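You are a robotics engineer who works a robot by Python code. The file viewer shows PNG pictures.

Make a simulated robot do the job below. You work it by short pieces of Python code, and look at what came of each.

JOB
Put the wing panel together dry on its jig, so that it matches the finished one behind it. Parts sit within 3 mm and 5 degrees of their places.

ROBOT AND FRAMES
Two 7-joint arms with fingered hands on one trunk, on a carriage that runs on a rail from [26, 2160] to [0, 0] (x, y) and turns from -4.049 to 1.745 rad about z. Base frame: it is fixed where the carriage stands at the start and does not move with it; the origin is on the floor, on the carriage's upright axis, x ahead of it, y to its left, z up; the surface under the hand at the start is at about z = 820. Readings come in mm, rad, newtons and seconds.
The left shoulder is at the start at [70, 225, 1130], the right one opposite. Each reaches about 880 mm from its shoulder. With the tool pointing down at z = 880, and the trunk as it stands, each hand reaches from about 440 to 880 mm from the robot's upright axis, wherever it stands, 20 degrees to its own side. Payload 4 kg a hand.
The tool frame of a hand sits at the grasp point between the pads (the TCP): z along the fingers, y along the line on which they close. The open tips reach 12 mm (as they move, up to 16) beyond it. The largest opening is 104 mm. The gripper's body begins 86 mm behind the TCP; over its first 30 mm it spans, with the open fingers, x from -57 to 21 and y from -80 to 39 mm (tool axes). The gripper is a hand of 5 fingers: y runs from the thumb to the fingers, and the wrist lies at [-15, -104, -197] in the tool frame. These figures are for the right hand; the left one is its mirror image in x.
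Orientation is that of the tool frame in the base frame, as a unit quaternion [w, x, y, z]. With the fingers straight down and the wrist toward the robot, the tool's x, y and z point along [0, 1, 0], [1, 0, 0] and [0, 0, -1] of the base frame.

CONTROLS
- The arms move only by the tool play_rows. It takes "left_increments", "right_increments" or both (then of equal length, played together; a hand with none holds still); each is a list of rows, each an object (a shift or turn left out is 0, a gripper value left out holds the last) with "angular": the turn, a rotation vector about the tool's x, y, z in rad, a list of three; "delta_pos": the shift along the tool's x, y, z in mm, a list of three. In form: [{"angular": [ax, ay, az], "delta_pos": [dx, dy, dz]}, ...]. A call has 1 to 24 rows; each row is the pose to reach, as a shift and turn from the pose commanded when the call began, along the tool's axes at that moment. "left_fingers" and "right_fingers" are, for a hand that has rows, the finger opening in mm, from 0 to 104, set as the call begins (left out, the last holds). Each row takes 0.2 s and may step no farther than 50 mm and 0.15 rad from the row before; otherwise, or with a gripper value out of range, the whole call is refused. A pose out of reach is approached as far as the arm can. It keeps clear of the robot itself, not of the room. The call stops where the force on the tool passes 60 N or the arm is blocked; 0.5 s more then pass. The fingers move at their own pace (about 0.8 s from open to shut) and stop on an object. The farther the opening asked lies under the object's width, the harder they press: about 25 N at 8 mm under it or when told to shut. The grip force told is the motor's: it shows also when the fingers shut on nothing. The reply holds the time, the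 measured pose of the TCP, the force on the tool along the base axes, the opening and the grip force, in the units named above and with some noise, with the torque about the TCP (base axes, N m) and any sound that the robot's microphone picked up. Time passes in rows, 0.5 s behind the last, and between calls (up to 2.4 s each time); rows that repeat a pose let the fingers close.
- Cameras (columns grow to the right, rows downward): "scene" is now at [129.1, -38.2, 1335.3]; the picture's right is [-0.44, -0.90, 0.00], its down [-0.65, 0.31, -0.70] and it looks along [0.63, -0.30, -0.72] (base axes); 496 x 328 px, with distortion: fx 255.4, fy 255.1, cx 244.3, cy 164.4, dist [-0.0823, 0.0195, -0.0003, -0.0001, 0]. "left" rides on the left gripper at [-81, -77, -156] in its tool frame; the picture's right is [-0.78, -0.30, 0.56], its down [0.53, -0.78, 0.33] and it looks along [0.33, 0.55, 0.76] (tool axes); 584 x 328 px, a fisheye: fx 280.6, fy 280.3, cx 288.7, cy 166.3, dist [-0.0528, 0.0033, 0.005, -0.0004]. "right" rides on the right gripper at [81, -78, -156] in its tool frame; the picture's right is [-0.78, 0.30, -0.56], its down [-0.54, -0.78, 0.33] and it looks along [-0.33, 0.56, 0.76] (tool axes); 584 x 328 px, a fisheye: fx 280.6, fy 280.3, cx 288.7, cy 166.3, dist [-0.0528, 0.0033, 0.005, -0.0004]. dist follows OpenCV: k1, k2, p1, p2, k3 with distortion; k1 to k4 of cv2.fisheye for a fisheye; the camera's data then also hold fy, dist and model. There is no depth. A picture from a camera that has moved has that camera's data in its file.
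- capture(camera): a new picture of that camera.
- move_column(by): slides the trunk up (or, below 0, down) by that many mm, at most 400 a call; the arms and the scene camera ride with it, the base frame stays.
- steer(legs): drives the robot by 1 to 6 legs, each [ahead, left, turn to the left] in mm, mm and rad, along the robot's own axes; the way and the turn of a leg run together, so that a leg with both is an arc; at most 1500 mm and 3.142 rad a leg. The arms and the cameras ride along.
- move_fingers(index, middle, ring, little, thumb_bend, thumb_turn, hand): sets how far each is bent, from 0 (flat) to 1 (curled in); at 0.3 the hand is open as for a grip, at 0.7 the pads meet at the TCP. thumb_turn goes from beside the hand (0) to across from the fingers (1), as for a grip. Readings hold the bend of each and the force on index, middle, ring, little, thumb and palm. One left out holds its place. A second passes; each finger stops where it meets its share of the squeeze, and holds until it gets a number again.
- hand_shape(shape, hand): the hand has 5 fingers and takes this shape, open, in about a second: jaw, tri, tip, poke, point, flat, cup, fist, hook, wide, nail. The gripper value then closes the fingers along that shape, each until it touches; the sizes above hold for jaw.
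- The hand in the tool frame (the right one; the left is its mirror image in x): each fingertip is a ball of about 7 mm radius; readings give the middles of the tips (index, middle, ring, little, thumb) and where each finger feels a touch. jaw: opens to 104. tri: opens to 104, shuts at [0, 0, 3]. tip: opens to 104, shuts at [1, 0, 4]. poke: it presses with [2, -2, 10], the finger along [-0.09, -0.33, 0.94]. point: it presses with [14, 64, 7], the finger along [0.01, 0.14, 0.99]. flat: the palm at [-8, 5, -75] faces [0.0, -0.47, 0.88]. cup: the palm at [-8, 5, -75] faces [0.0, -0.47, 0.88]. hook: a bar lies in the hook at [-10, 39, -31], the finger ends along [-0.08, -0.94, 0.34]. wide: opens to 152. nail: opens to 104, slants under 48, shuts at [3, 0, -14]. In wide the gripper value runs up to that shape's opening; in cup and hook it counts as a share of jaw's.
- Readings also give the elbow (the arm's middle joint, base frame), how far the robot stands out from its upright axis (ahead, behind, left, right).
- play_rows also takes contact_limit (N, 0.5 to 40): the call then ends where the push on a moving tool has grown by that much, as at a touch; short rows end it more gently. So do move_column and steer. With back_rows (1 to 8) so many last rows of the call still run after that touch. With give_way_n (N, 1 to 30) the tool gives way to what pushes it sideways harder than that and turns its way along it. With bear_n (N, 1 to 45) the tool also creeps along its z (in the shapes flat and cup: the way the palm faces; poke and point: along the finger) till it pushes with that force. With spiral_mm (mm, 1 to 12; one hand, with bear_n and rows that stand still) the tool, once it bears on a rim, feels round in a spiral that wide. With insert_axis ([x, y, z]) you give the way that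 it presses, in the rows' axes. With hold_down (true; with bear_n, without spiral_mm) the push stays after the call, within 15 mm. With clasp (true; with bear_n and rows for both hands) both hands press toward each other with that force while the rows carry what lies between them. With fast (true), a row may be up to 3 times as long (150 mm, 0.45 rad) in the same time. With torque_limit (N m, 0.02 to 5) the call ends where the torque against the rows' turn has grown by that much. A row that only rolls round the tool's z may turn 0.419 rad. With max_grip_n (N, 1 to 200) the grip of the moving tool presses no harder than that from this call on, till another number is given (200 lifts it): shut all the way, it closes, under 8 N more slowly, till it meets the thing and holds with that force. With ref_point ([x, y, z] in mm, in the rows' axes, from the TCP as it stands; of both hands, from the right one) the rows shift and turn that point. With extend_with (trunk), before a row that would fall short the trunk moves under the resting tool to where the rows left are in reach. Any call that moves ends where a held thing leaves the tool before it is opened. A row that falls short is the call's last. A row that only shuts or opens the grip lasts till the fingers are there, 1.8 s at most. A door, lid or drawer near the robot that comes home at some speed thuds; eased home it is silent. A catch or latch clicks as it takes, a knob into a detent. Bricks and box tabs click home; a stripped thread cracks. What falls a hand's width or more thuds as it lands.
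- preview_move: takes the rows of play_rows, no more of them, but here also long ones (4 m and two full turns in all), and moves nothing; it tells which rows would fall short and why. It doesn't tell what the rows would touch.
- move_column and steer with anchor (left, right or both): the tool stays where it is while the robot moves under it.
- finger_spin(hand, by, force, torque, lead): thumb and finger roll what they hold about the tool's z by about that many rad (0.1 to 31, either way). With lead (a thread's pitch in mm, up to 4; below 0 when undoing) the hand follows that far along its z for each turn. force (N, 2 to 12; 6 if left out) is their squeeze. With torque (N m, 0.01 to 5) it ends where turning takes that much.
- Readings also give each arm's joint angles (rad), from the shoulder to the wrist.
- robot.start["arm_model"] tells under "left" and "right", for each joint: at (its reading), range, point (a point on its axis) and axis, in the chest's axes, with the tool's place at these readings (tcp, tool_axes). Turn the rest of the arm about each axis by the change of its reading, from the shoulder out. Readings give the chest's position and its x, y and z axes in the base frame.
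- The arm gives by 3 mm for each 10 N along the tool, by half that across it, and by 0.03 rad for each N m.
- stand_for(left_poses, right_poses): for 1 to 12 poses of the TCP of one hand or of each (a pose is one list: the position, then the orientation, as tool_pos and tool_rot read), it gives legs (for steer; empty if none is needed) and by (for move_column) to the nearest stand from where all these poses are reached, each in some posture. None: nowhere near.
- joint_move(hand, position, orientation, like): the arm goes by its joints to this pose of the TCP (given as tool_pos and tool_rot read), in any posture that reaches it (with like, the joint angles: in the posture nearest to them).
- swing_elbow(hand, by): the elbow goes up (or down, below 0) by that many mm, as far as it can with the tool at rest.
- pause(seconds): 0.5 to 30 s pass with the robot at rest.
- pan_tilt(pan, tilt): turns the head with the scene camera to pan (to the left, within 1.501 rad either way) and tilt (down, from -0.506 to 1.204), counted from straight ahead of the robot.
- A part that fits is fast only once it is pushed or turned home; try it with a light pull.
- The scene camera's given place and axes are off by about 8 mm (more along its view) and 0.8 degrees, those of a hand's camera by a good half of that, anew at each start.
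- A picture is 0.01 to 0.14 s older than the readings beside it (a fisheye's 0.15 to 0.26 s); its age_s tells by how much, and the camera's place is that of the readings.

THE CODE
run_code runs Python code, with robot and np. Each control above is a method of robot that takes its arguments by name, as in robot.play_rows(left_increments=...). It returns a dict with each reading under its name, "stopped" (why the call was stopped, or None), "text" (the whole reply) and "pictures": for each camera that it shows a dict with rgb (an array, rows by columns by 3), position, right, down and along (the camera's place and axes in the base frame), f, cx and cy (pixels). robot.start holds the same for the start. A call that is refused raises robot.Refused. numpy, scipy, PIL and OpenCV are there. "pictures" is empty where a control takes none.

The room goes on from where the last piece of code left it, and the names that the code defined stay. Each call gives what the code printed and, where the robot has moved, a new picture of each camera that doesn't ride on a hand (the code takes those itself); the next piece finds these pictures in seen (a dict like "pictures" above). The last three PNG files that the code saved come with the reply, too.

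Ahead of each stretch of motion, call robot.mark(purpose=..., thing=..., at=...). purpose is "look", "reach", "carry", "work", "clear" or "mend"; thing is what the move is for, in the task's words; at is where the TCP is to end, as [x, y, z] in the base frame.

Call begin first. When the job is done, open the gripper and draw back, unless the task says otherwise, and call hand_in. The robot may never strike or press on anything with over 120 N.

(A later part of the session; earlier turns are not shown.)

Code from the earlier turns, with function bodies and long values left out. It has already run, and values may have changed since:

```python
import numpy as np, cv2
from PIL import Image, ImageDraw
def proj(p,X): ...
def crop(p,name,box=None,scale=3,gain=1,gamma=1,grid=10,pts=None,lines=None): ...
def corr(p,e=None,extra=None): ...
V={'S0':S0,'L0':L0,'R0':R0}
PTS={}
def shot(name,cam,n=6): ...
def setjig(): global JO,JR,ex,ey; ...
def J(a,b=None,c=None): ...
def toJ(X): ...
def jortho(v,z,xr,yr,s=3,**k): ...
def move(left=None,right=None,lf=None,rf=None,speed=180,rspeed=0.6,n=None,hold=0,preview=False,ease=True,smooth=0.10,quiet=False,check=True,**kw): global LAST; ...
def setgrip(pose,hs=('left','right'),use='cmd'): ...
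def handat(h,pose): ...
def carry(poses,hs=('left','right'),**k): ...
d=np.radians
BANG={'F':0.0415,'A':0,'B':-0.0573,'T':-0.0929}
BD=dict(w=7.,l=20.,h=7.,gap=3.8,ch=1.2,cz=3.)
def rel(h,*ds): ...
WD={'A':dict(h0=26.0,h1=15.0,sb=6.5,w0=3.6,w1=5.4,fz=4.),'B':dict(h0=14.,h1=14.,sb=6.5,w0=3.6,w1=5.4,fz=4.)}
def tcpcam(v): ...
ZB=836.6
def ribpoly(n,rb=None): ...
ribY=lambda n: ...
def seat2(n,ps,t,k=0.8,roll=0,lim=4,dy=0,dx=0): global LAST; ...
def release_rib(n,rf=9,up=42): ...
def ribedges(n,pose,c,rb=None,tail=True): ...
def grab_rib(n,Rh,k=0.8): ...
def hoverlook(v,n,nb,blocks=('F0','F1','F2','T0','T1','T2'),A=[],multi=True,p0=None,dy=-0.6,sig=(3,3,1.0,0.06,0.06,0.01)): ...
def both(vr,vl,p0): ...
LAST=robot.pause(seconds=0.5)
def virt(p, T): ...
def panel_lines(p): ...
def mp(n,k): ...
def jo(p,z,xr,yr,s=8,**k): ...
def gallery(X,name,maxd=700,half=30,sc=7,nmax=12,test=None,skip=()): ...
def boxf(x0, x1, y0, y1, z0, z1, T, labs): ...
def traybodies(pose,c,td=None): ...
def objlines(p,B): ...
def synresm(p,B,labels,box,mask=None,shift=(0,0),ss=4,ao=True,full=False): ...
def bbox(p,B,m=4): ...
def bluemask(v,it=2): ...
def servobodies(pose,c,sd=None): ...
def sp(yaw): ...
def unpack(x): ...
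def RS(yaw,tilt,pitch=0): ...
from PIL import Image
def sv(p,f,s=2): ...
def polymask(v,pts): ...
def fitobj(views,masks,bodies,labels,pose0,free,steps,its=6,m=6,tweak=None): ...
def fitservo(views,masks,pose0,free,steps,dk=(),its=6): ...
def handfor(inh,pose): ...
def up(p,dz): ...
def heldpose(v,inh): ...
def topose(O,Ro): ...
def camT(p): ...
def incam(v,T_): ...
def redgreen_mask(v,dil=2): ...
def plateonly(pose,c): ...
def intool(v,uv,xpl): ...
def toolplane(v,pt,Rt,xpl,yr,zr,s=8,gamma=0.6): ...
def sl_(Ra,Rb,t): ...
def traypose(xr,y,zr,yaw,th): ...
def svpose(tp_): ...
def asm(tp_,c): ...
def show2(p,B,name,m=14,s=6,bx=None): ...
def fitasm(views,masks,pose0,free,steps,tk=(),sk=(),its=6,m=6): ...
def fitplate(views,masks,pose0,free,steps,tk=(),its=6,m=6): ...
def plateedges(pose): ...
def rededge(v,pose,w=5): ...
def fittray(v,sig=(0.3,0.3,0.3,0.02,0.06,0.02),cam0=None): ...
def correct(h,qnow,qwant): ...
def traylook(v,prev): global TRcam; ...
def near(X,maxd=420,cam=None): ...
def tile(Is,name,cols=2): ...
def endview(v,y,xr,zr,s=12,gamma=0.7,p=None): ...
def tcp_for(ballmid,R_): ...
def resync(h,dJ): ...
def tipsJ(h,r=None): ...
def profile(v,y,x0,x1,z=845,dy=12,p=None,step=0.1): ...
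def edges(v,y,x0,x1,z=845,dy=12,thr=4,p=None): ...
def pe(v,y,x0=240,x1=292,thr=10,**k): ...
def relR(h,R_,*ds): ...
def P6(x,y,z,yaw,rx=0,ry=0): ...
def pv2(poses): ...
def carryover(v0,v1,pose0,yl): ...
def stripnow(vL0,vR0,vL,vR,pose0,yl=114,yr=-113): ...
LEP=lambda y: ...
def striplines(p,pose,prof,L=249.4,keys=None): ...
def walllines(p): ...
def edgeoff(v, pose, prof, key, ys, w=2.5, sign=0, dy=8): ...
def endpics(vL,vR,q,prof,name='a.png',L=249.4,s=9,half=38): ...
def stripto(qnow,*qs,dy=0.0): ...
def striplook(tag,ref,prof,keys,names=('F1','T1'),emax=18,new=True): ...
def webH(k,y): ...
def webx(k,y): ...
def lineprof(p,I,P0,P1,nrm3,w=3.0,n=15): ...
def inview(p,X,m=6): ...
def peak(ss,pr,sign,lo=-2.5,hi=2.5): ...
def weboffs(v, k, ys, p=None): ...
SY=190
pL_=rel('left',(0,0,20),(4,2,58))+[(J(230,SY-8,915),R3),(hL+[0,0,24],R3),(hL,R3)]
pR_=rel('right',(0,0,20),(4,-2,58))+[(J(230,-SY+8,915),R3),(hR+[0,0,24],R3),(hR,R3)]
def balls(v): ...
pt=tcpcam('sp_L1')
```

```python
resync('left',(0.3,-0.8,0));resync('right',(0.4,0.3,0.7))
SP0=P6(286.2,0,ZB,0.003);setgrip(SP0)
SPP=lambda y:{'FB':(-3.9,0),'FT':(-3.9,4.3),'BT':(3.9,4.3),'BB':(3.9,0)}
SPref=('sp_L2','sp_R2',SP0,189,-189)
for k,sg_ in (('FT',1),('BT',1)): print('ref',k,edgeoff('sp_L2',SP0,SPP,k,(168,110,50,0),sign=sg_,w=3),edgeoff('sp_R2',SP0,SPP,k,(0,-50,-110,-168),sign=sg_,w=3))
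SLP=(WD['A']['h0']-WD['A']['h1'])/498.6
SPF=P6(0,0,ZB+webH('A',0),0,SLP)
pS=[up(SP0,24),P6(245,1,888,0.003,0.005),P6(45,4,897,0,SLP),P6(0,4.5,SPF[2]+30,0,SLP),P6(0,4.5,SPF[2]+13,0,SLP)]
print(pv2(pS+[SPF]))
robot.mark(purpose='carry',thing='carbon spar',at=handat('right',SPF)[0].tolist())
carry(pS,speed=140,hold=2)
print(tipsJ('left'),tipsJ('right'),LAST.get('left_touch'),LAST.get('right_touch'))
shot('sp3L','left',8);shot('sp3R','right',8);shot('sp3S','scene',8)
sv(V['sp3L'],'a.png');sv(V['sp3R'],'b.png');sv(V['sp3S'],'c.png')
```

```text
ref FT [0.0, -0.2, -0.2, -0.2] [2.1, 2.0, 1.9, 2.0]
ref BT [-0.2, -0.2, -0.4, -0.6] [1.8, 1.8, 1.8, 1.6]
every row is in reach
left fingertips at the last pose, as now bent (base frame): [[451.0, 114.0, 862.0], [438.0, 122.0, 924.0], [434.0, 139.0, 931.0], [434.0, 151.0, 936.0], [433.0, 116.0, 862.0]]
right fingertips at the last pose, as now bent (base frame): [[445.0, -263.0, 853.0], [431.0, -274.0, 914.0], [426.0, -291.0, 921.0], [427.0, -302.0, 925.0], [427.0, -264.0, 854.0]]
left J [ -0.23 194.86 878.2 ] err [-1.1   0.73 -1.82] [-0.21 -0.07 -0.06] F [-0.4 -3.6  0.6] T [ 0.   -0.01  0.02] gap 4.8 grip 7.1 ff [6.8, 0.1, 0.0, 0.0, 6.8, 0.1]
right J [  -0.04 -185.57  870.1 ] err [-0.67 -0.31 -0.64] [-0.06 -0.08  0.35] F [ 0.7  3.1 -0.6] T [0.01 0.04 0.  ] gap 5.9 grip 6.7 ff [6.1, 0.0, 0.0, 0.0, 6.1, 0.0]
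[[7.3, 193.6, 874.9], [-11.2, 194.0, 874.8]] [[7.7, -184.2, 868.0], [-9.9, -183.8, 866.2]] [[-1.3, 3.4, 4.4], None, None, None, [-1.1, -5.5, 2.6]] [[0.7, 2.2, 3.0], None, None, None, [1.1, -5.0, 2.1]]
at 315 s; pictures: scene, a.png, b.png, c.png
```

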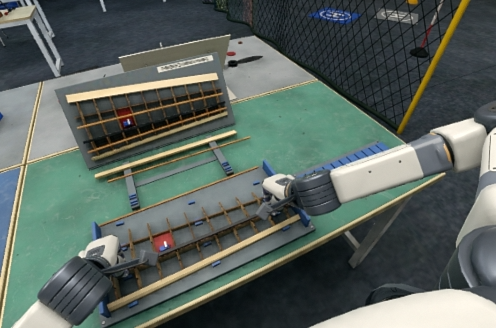

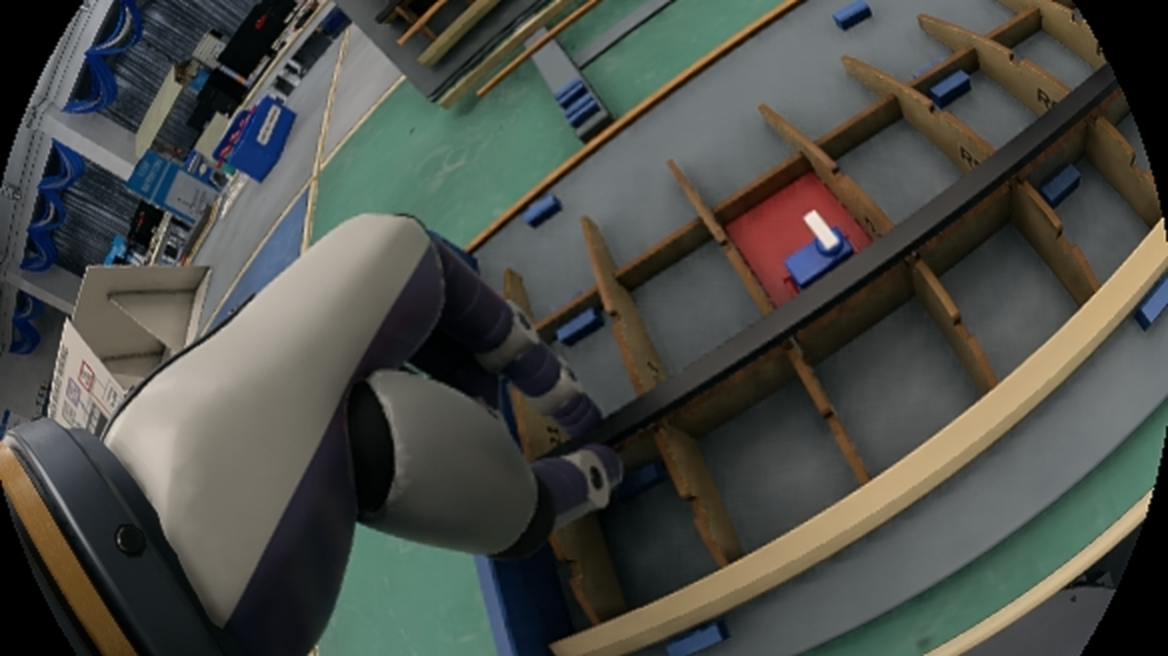

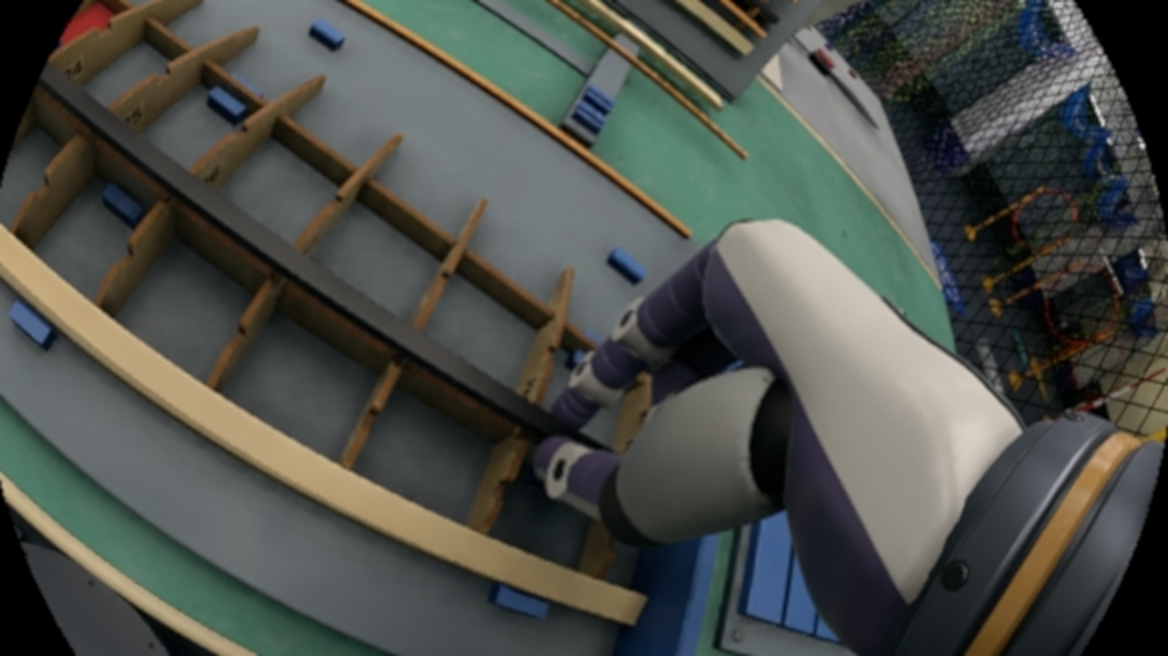

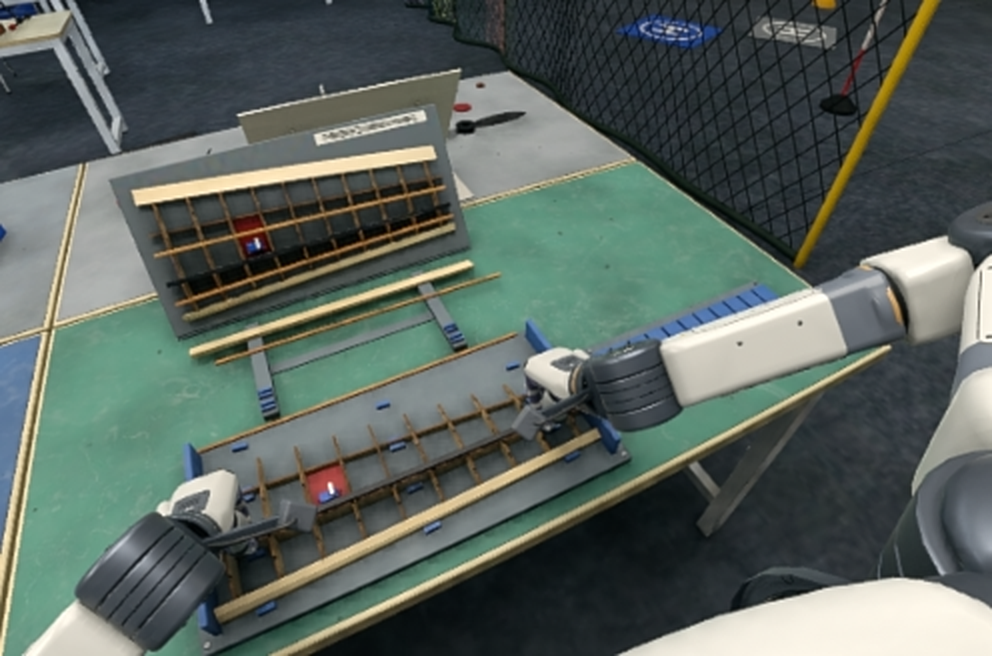

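```python
print(type(PTS),list(PTS.keys())[:30] if isinstance(PTS,dict) else '',BANG)
BXY={'F0':(-71,199),'F1':(-62.9,-0.8),'F2':(-54.9,-200.8),'T0':(153.4,197.6),'T1':(135.6,-2.4),'T2':(117.5,-202.2)}
try:
    for k in BXY: print(k,toJ(PTS[k]).round(2))
except Exception as e_: print(e_)
print(BD)
tile([jortho('sp3L',866,(-30,30),(0,260),5,gamma=0.6),jortho('sp3R',860,(-30,30),(-260,0),5,gamma=0.6)],'a.png',1)
```

```text
<class 'dict'> ['A0', 'A1', 'A2', 'B0', 'B1', 'B2', 'F0', 'F1', 'F2', 'T0', 'T1', 'T2', 'bdR', 'horn', 'rFL', 'rLE_R', 'rNL', 'rs1R', 'rs2L', 'rs2R', 's1R', 's2L', 's2R', 'sFR', 'sNL', 'sNR', 'spA', 'spB', 'teRF', 'teRN'] {'F': 0.0415, 'A': 0, 'B': -0.0573, 'T': -0.0929}
F0 [-70.98 198.95 843.9 ]
F1 [-62.9   -0.78 843.9 ]
F2 [ -54.94 -200.79  843.9 ]
T0 [153.41 197.59 843.9 ]
T1 [135.59  -2.37 843.9 ]
T2 [ 117.5  -202.24  843.9 ]
{'w': np.float64(7.157545929650739), 'l': np.float64(19.91054399409771), 'h': np.float64(7.478602216521386), 'gap': np.float64(3.7086860875798817), 'ch': np.float64(0.7950713045601259), 'cz': np.float64(1.449715408940567)}
at 315 s; pictures: a.png
```

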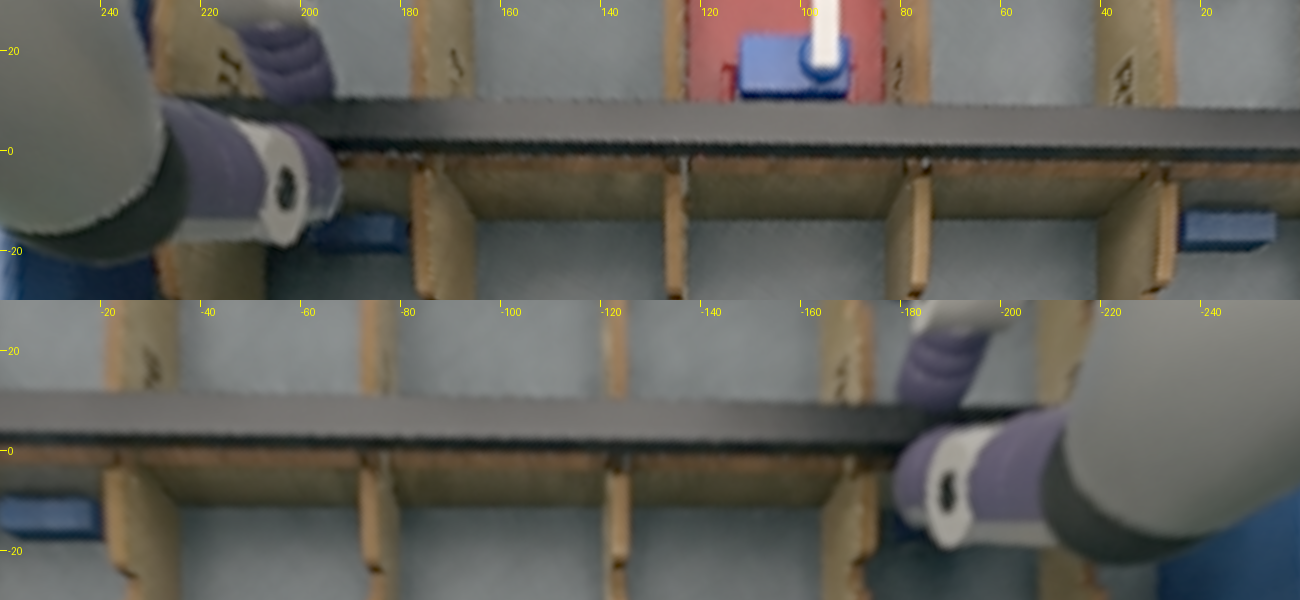

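```python
def ribtop(n):
    P_=np.array(ribpoly(n))[10:][::-1]
    return P_
def ribnotches(n):
    P_=np.array(ribpoly(n));return dict(r=(P_[15,0],P_[12,0],P_[15,1],P_[12,1],P_[13,1]),s=(P_[20,0],P_[17,0],P_[20,1],P_[17,1],P_[18,1]),f=(P_[26,0],P_[23,0],P_[26,1],P_[23,1],P_[24,1]))
print(ribnotches(1))
def topz(n,x):
    P_=np.array(ribpoly(n));idx=[27,26,23,22,21,20,17,16,15,12,11,10];idx=[27,26,23,22,20,17,16,15,12,11,10];return np.interp(x,P_[idx,0],P_[idx,1])
def ribstrip(v,n,xr=(-45,62),yw=5,s=10,gamma=0.6):
    p=corr(V[v]);xs_=np.arange(xr[0],xr[1],1/s);ys_=np.arange(yw,-yw,-1/s);XX,YY=np.meshgrid(xs_,ys_)
    X=J(0,0,0)+np.stack([XX,YY+ribY(n),ZB+topz(n,XX)],-1).reshape(-1,3)@JR.T;uv=proj(p,X).reshape(*XX.shape,2).astype(np.float32)
    I=cv2.remap(np.asarray(p['rgb'],np.float32),uv[...,0],uv[...,1],cv2.INTER_CUBIC);I=Image.fromarray((255*(np.clip(I,0,255)/255)**gamma).astype('uint8'));D=ImageDraw.Draw(I)
    for k,(a,b,*_) in ribnotches(n).items():
        for x in (a,b): u=(x-xr[0])*s;D.line([(u,0),(u,18)],fill=(0,255,255));D.line([(u,I.size[1]-18),(u,I.size[1])],fill=(0,255,255))
    D.text((3,3),v+' R%d'%n,fill=(255,255,0));return I
tile([ribstrip(v,n) for v,n in [('tr_R3',1),('tr_R3',2),('tr_R3',3),('le_L9',3),('le_L9',4),('le_L9',5),('le_L9',6),('le_R9',5),('le_R9',6),('le_R9',7),('le_R9',8)]],'a.png',1)
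```

```text
{'r': (np.float64(45.0), np.float64(51.0), np.float64(28.671093749999997), np.float64(27.676353735196663), np.float64(24.275)), 's': (np.float64(-4.4), np.float64(4.4), np.float64(32.346000000000004), np.float64(32.306354166666665), np.float64(27.0)), 'f': (np.float64(-54.0), np.float64(-29.5), np.float64(22.424999999999997), np.float64(26.225), np.float64(26.225))}
Traceback (most recent call last):
  File "code232", line 16, in <module>
    tile([ribstrip(v,n) for v,n in [('tr_R3',1),('tr_R3',2),('tr_R3',3),('le_L9',3),('le_L9',4),('le_L9',5),('le_L9',6),('le_R9',5),('le_R9',6),('le_R9',7),('le_R9',8)]],'a.png',1)
          ~~~~~~~~^^^^^
  File "code232", line 11, in ribstrip
    X=J(0,0,0)+np.stack([XX,YY+ribY(n),ZB+topz(n,XX)],-1).reshape(-1,3)@JR.T;uv=proj(p,X).reshape(*XX.shape,2).astype(np.float32)
                                          ~~~~^^^^^^
  File "code232", line 8, in topz
    P_=np.array(ribpoly(n));idx=[27,26,23,22,21,20,17,16,15,12,11,10];idx=[27,26,23,22,20,17,16,15,12,11,10];return np.interp(x,P_[idx,0],P_[idx,1])
                                                                                                                                ~~^^^^^^^
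IndexError: index 27 is out of bounds for axis 0 with size 27
at 315 s; pictures: none, as the robot has not moved
```

```python
def ribnotches(n):
    P_=np.array(ribpoly(n));return dict(r=(P_[15,0],P_[12,0],P_[15,1],P_[12,1],P_[13,1]),s=(P_[20,0],P_[17,0],P_[20,1],P_[17,1],P_[18,1]),f=(P_[25,0],P_[22,0],P_[25,1],P_[22,1],P_[23,1]))
def topz(n,x):
    P_=np.array(ribpoly(n));idx=[26,25,22,21,20,17,16,15,12,11,10];return np.interp(x,P_[idx,0],P_[idx,1])
print({k:np.round(v,1).tolist() for k,v in ribnotches(1).items()})
tile([ribstrip(v,n) for v,n in [('tr_R3',1),('tr_R3',2),('tr_R3',3),('le_L9',3),('le_L9',4),('le_L9',5),('le_L9',6),('le_R9',5),('le_R9',6),('le_R9',7),('le_R9',8)]],'a.png',1)
```

```text
{'r': [45.0, 51.0, 28.7, 27.7, 24.3], 's': [-4.4, 4.4, 32.3, 32.3, 27.0], 'f': [-35.5, -29.5, 29.1, 30.5, 26.2]}
at 315 s; pictures: a.png
```

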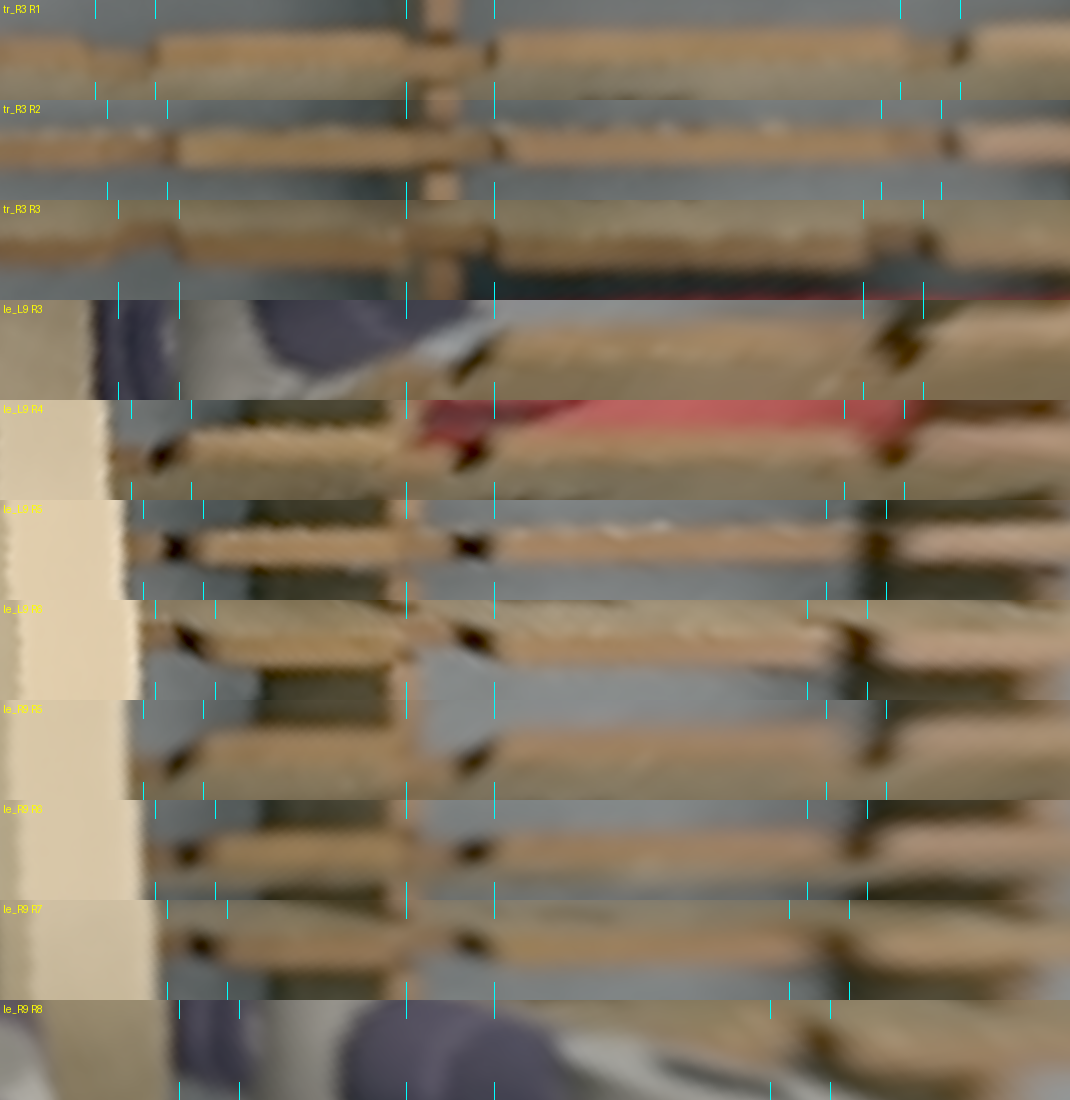

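```python
def blockoffs(v,p=None):
    p=p or corr(V[v]);I=np.asarray(p['rgb'],np.float32);out=[]
    for k in ('F0','F1','F2','A0','A1','A2','B0','B1','B2','T0','T1','T2'):
        c=toJ(PTS[k]);an=BANG[k[0]];ux=JR@np.array([np.cos(an),np.sin(an),0]);uy=JR@np.array([-np.sin(an),np.cos(an),0])
        off=-BD['w']/2 if k[0] in 'FT' else -BD['gap']/2-BD['w']
        X=J(c[0],c[1],843.9)+off*ux
        if not inview(p,X,9): continue
        ss,pr=lineprof(p,I[...,2],X-5*uy,X+5*uy,ux,w=5);ss,prr=lineprof(p,I[...,0],X-5*uy,X+5*uy,ux,w=5)
        a,g=peak(ss,pr,1,-3,3)
        if a is None: continue
        i=np.argmin(abs(ss-a-2.2))
        if pr[i]<1.3*prr[i] or g<10: continue
        cj=toJ(p['position']);out.append((k,round(a,2),round((toJ(X)[0]-cj[0])/(cj[2]-843.9),2),round(c[1]-cj[1]),round(g)))
    return out
for v in ('sp3L','sp3R','le_L9','le_R9','tr_R3'): print(v,blockoffs(v))
q3=stripnow('sp_L2','sp_R2','sp3L','sp3R',SP0,189,-189)
for k,sg_ in (('FT',1),('BT',1)): print('now',k,edgeoff('sp3L',q3,SPP,k,(150,100,50,0),sign=sg_,w=3),edgeoff('sp3R',q3,SPP,k,(0,-50,-100,-150),sign=sg_,w=3))
print('A',weboffs('sp3L','A',(150,100,50,0)),weboffs('sp3R','A',(0,-50,-100,-150)))
print('B',weboffs('sp3L','B',(150,100,50,0)),weboffs('sp3R','B',(0,-50,-100,-150)))
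```

```text
sp3L [('A1', -0.25, np.float64(0.39), -117, 44), ('B0', -0.13, np.float64(0.83), 83, 44), ('B1', -0.03, np.float64(0.77), -117, 55), ('T0', -0.65, np.float64(1.28), 81, 27)]
sp3R [('F2', 0.44, np.float64(0.14), -92, 37), ('A1', 0.05, np.float64(0.42), 109, 29), ('B1', -0.24, np.float64(0.79), 109, 45), ('T1', -1.55, np.float64(1.21), 107, 27), ('T2', -1.76, np.float64(1.11), -93, 24)]
le_L9 [('F0', -0.2, np.float64(0.34), 172, 51), ('F1', 0.13, np.float64(0.38), -28, 71), ('A1', 0.47, np.float64(0.71), -27, 41), ('B1', 0.73, np.float64(1.08), -27, 48), ('T0', 0.41, np.float64(1.6), 170, 20), ('T1', -0.25, np.float64(1.5), -29, 28)]
le_R9 [('F1', -0.02, np.float64(0.38), 44, 44), ('F2', -0.15, np.float64(0.42), -156, 31), ('A1', 0.23, np.float64(0.7), 45, 36), ('B1', 0.14, np.float64(1.06), 45, 31), ('T1', -1.28, np.float64(1.47), 42, 22)]
tr_R3 [('F0', -0.23, np.float64(-0.18), 18, 34), ('A0', 0.17, np.float64(0.14), 19, 34), ('A1', 0.45, np.float64(0.14), -181, 18), ('B0', 0.39, np.float64(0.51), 19, 49), ('T0', 0.08, np.float64(0.9), 17, 29)]
  L [ -0.8 194.6 875.7] [-0.1  1.2 -0.1] R [  -1.5 -183.9  865.7] [ 0.2  1.5 -0.1] -> [-1.1358, 5.3566, 870.6877, -0.002, 0.0265, -0.0014]
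now FT [0.1, 0.3, 0.6, 0.9] [1.0, 1.1, 1.3, 1.5]
now BT [0.2, 2.3, 0.4, 0.6] [0.5, 1.4, 1.3, 1.3]
A [(-0.84, -0.34), (-0.38, -0.12), (-0.27, -0.11), (-0.42, 0.01)] [(0.23, 0.58), (0.22, 0.5), (0.11, 0.47), (0.13, 0.44)]
B [(-0.11, 0.3), (-0.13, 0.16), (-0.03, 0.21), (-0.13, -0.07)] [(-0.41, -0.18), (-0.49, -0.02), (-0.63, -0.15), (-0.81, -0.32)]
at 315 s; pictures: none, as the robot has not moved
```

```python
q3c=P6(-0.45,5.3,871.0,0.0,0.024)
qA=P6(2.2,2.6,871.0,0,SLP,d(-12))
move(**stripto(q3c,qA,dy=0.6),speed=15,rspeed=0.3)
qB=qA.copy();qB[1]=-3.0
move(**stripto(qA,qB),speed=4,ease=False,contact_limit=1.6,hold=1)
print(tipsJ('left'),tipsJ('right'))
def look2(tag,ref,prof,keys,ysL=(150,100,50,0),ysR=(0,-50,-100,-150),new=True,w=3):
    vL,vR=tag+'L',tag+'R'
    if new: shot(vL,'left',8);shot(vR,'right',8)
    for v in (vL,vR): print(v,[(k,a,float(s)) for k,a,s,y,g in blockoffs(v)])
    q=stripnow(ref[0],ref[1],vL,vR,ref[2],*ref[3:])
    for k,sg_ in keys: print('now',k,edgeoff(vL,q,prof,k,ysL,sign=sg_,w=w),edgeoff(vR,q,prof,k,ysR,sign=sg_,w=w))
    for k in 'AB': print(k,weboffs(vL,k,ysL),weboffs(vR,k,ysR))
    return q
q4=look2('sp4',SPref,SPP,(('FT',1),('BT',1)))
tile([jortho('sp4L',866,(-30,30),(0,260),5,gamma=0.6),jortho('sp4R',860,(-30,30),(-260,0),5,gamma=0.6)],'a.png',1)
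```

```text
left J [  2.21 191.99 878.4 ] err [-0.34  1.17 -1.79] [-0.03 -0.02 -0.16] F [ 0.1 -1.8  0.2] T [-0.01 -0.02  0.02] gap 5.1 grip 6.9 ff [6.0, 0.0, 0.1, 0.0, 6.1, 0.0]
right J [   1.07 -186.36  868.5 ] err [-1.29  1.01 -2.39] [-0.23 -0.19  0.14] F [-0.1  1.3  0.3] T [-0.01 -0.01 -0.01] gap 5.4 grip 7.4 ff [6.1, 0.0, 0.1, 0.1, 6.1, 0.1]
STOPPED: stopped in row 8 (right hand): the force on the tool changed by as much as was asked; the commanded pose now lies on the row's line, as far along as the tool got
left J [  3.99 186.52 878.7 ] err [ 1.43  0.   -1.49] [-0.03 -0.02 -0.16] F [-0.1 -1.3 -0.5] T [-0.02 -0.01  0.  ] gap 4.7 grip 7.6 ff [6.1, 0.0, 0.1, 0.0, 6.3, 0.1]
right J [   2.35 -192.04  871.5 ] err [-0.01  0.    0.61] [-0.09 -0.19  0.32] F [0.  1.1 0.1] T [0.   0.03 0.01] gap 5.3 grip 6.9 ff [6.6, 0.1, 0.0, 0.0, 6.7, 0.1]
[[12.5, 185.5, 877.2], [-4.9, 187.4, 873.2]] [[10.3, -190.7, 871.1], [-6.4, -191.9, 866.5]]
sp4L [('A1', 0.38, 0.6), ('B0', 0.4, 1.09), ('B1', 0.63, 1.02), ('T0', -0.27, 1.61), ('T1', -0.51, 1.5)]
sp4R [('F2', -0.46, 0.34), ('A1', -0.38, 0.66), ('B1', -0.34, 1.08), ('B2', -0.13, 1.01), ('T1', -1.58, 1.56), ('T2', -2.36, 1.44)]
  L [  3.7 186.7 875. ] [ -0.1   1.4 -12.1] R [   1.  -191.1  865.2] [  0.2   1.4 -12.2] -> [2.3898, -2.221, 870.0967, -0.0071, 0.0259, -0.2127]
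now FT [0.6, 0.8, 1.0, 1.3] [0.7, 0.7, 0.7, 0.9]
now BT [0.8, 1.2, 1.2, 0.9] [None, None, 1.3, 0.9]
A [(None, -0.13), (1.64, None), (-1.56, 0.14), (-0.91, 0.33)] [(None, -0.29), (None, -0.35), (None, -0.35), (None, -0.45)]
B [(0.31, 0.86), (0.4, 0.81), (0.44, 0.88), (0.49, 0.77)] [(-0.5, 0.05), (-0.61, 0.04), (-0.76, -0.15), (-0.96, -0.35)]
at 318 s; pictures: scene, a.png
```

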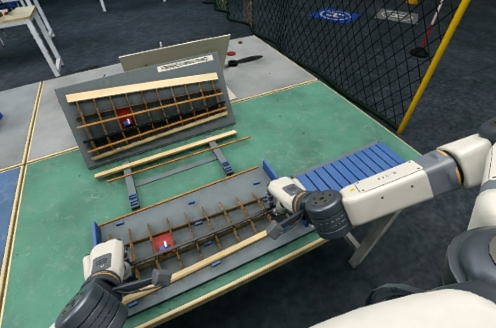

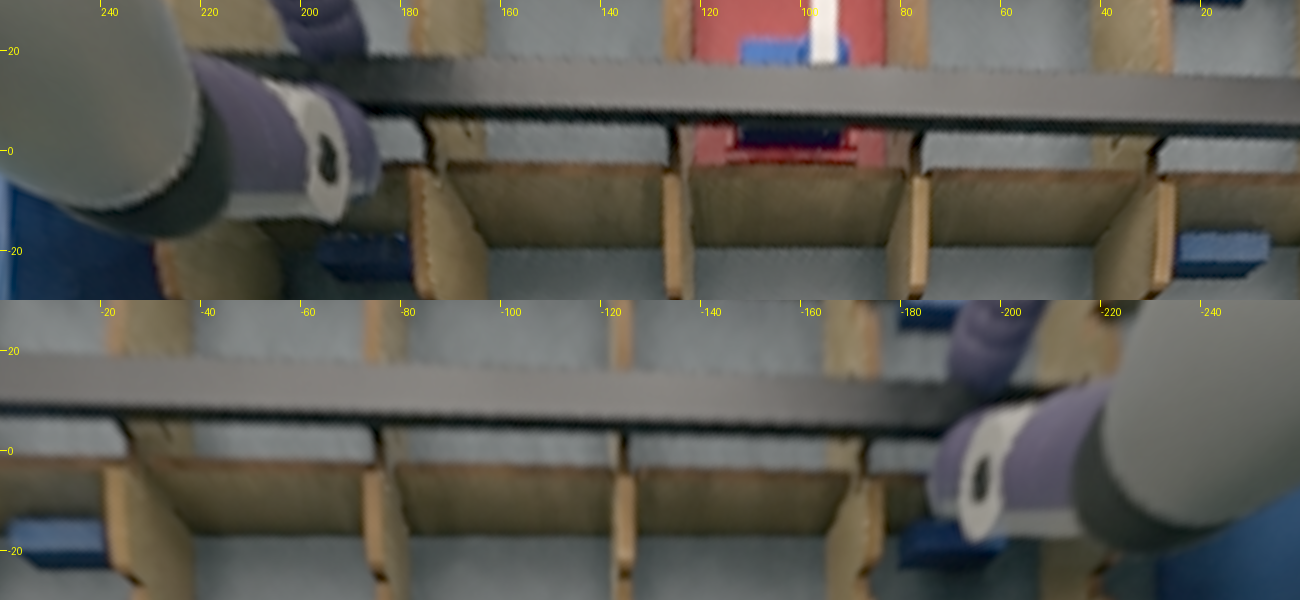

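```python
q4c=P6(2.95,-2.2,870.2,-0.0045,0.0255,d(-12))
qC=P6(2.3,-1.9,866,0,SLP,d(-12));qD=P6(2.3,-1.9,SPF[2]+2.5,0,SLP,d(-12))
move(**stripto(q4c,qC,qD,dy=0.25),speed=8,contact_limit=1.8,hold=1)
print(tipsJ('left'),tipsJ('right'))
q5=look2('sp5',SPref,SPP,(('FT',1),('BT',1)))
tile([jortho('sp5L',866,(-30,30),(0,260),5,gamma=0.6),jortho('sp5R',860,(-30,30),(-260,0),5,gamma=0.6)],'a.png',1)
tile([crop(V['sp5L'],None,(290,100,480,250),5,gamma=0.55),crop(V['sp5R'],None,(100,100,290,250),5,gamma=0.55)],'b.png')
```

```text
STOPPED: stopped in row 7 (right hand): the force on the tool changed by as much as was asked; the commanded pose now lies on the row's line, as far along as the tool got
left J [  0.87 187.68 873.1 ] err [-0.18  1.1   0.  ] [ 0.06  0.13 -0.42] F [-0.2 -0.1  0.4] T [0.   0.   0.02] gap 4.7 grip 7.0 ff [6.3, 0.0, 0.0, 0.1, 6.4, 0.1]
right J [   2.04 -191.35  864.6 ] err [-0.52  0.15 -0.  ] [-0.   -0.19  0.06] F [ 0.4  0.8 -0.4] T [ 0.01  0.03 -0.03] gap 5.3 grip 6.8 ff [6.7, 0.0, 0.0, 0.0, 6.6, 0.0]
[[9.3, 186.7, 871.6], [-8.0, 188.6, 867.7]] [[10.0, -190.0, 864.2], [-6.7, -191.2, 859.6]]
sp5L [('A1', -1.0, 0.65), ('B0', -0.75, 1.16), ('B1', -1.02, 1.09), ('T0', -2.06, 1.7), ('T1', -2.55, 1.58)]
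sp5R [('F2', -0.21, 0.35), ('A1', 0.3, 0.67), ('B1', 0.43, 1.11), ('T1', -1.06, 1.6), ('T2', -2.08, 1.48)]
  L [  0.3 187.2 868.2] [ -0.2   1.4 -12. ] R [   1.5 -189.4  860.2] [  0.1   1.4 -12.2] -> [0.8944, -1.1233, 864.1819, 0.003, 0.0213, -0.2112]
now FT [0.6, 0.5, 0.4, 0.5] [1.8, 1.5, 1.4, 1.2]
now BT [0.9, 1.3, 0.7, 0.2] [1.5, 2.1, 1.9, 1.3]
A [(1.37, -1.74), (1.63, 0.14), (1.6, -1.89), (1.71, -0.06)] [(None, 1.29), (None, -0.87), (None, -1.05), (None, -1.25)]
B [(-0.96, -0.35), (-1.14, -0.59), (-1.12, -0.75), (-1.09, -0.6)] [(0.33, 1.05), (0.16, 0.82), (-0.12, 0.48), (-0.36, 0.24)]
at 320 s; pictures: scene, a.png, b.png
```

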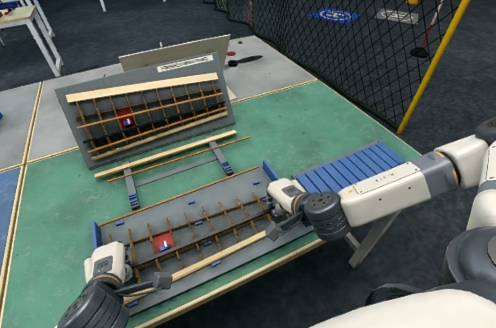

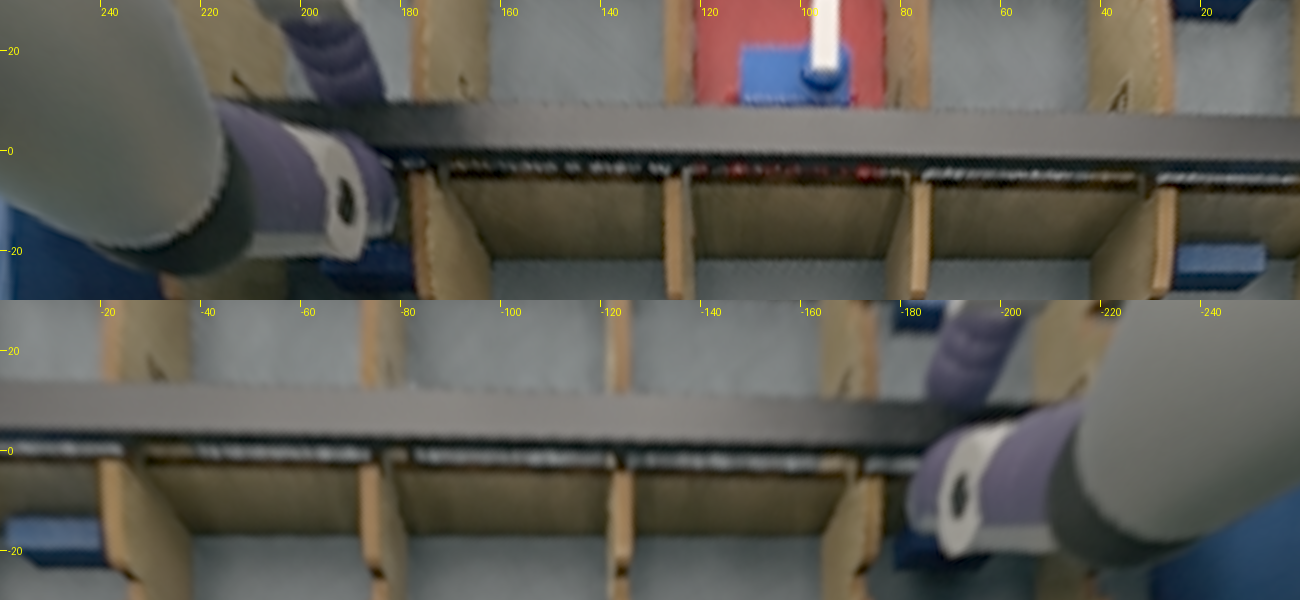

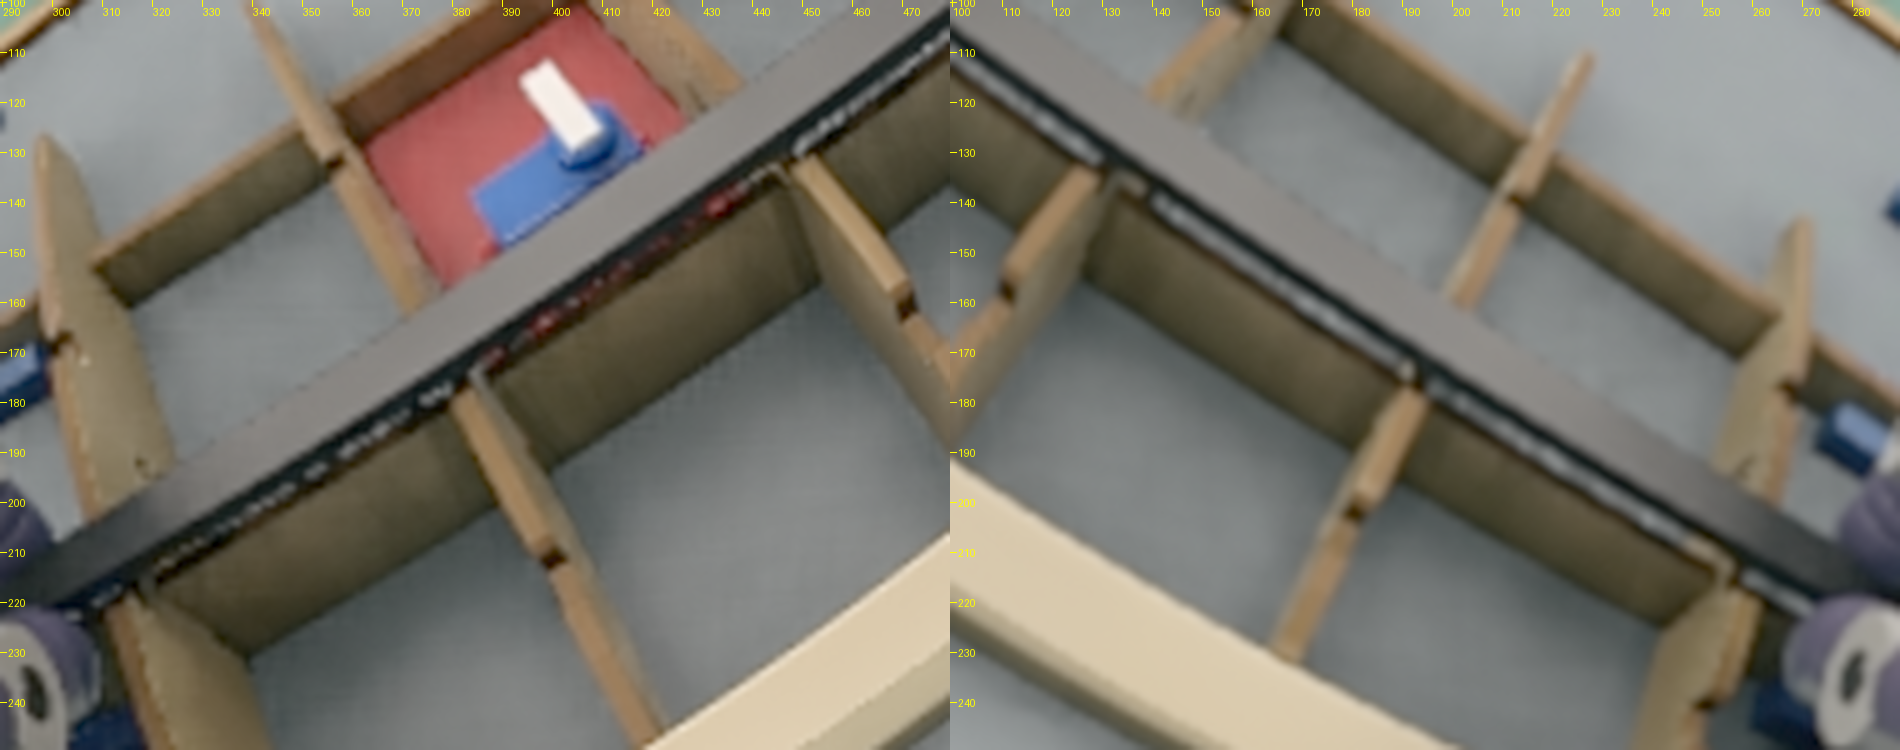

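```python
move(left=rel('left',(0.2,0.3,-4.0)),right=rel('right',(0,0.3,-4.3)),speed=5,ease=False,contact_limit=2.5,hold=1)
print(tipsJ('left'),tipsJ('right'),LAST.get('left_touch'),LAST.get('right_touch'))
q6=look2('sp6',SPref,SPP,(('FT',1),('BT',1)))
tile([jortho('sp6L',866,(-30,30),(0,260),5,gamma=0.6),jortho('sp6R',860,(-30,30),(-260,0),5,gamma=0.6)],'a.png',1)
tile([crop(V['sp6L'],None,(290,100,480,250),5,gamma=0.55),crop(V['sp6R'],None,(100,100,290,250),5,gamma=0.55)],'b.png')
```

```text
STOPPED: stopped in row 5 (left hand): the force on the tool changed by as much as was asked; the commanded pose now lies on the row's line, as far along as the tool got
left J [  0.68 187.27 873.  ] err [-0.46  0.57  1.5 ] [ 0.06 -0.03 -0.42] F [-1.8  0.2  0.8] T [0.03 0.02 0.02] gap 4.7 grip 6.9 ff [6.1, 0.0, 0.0, 0.1, 7.0, 0.1]
right J [   0.94 -191.16  864.  ] err [-1.63  0.21  1.12] [-0.   -0.19  0.06] F [-1.8 -0.1 -0.1] T [-0.03  0.03 -0.04] gap 2.9 grip 7.0 ff [5.4, 0.0, 0.0, 0.0, 7.0, 0.1]
[[9.1, 186.3, 871.5], [-9.2, 188.4, 867.3]] [[8.9, -189.8, 863.6], [-7.8, -191.0, 859.0]] [[-0.7, 2.7, 4.1], None, None, None, [-0.7, -5.2, 3.1]] [[0.8, 2.8, 3.5], None, None, None, [0.2, -5.2, 2.8]]
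sp6L [('A1', -1.46, 0.65), ('B0', -1.12, 1.17), ('B1', -1.46, 1.09), ('T0', -2.2, 1.71)]
sp6R [('F2', -0.84, 0.37), ('A1', -0.85, 0.7), ('B1', -1.2, 1.14)]
  L [  0.1 186.9 868. ] [ -0.2   1.4 -12. ] R [  -0.5 -189.1  857.6] [  0.2   1.3 -12.1] -> [-0.2112, -1.0945, 862.8203, -0.0016, 0.0278, -0.211]
now FT [0.5, 0.5, 0.5, 0.6] [1.1, 1.0, 1.0, 0.9]
now BT [0.8, 1.7, 0.7, 0.3] [None, 1.7, 1.3, 0.9]
code223:14: RuntimeWarning: invalid value encountered in scalar divide
  wd=np.clip(g-0.5*g[i],0,None)*(np.abs(ss-ss[i])<1.5);return float((wd*ss).sum()/wd.sum()),float(g[i])
A [(nan, -1.85), (nan, None), (0.55, None), (0.41, None)] [(None, -1.84), (None, None), (None, None), (None, None)]
B [(-1.12, -0.58), (-1.08, -0.94), (-1.25, -0.74), (-1.26, -0.72)] [(-1.03, -0.16), (-1.14, -0.46), (-1.2, -0.57), (-1.32, -0.74)]
at 321 s; pictures: scene, a.png, b.png
```

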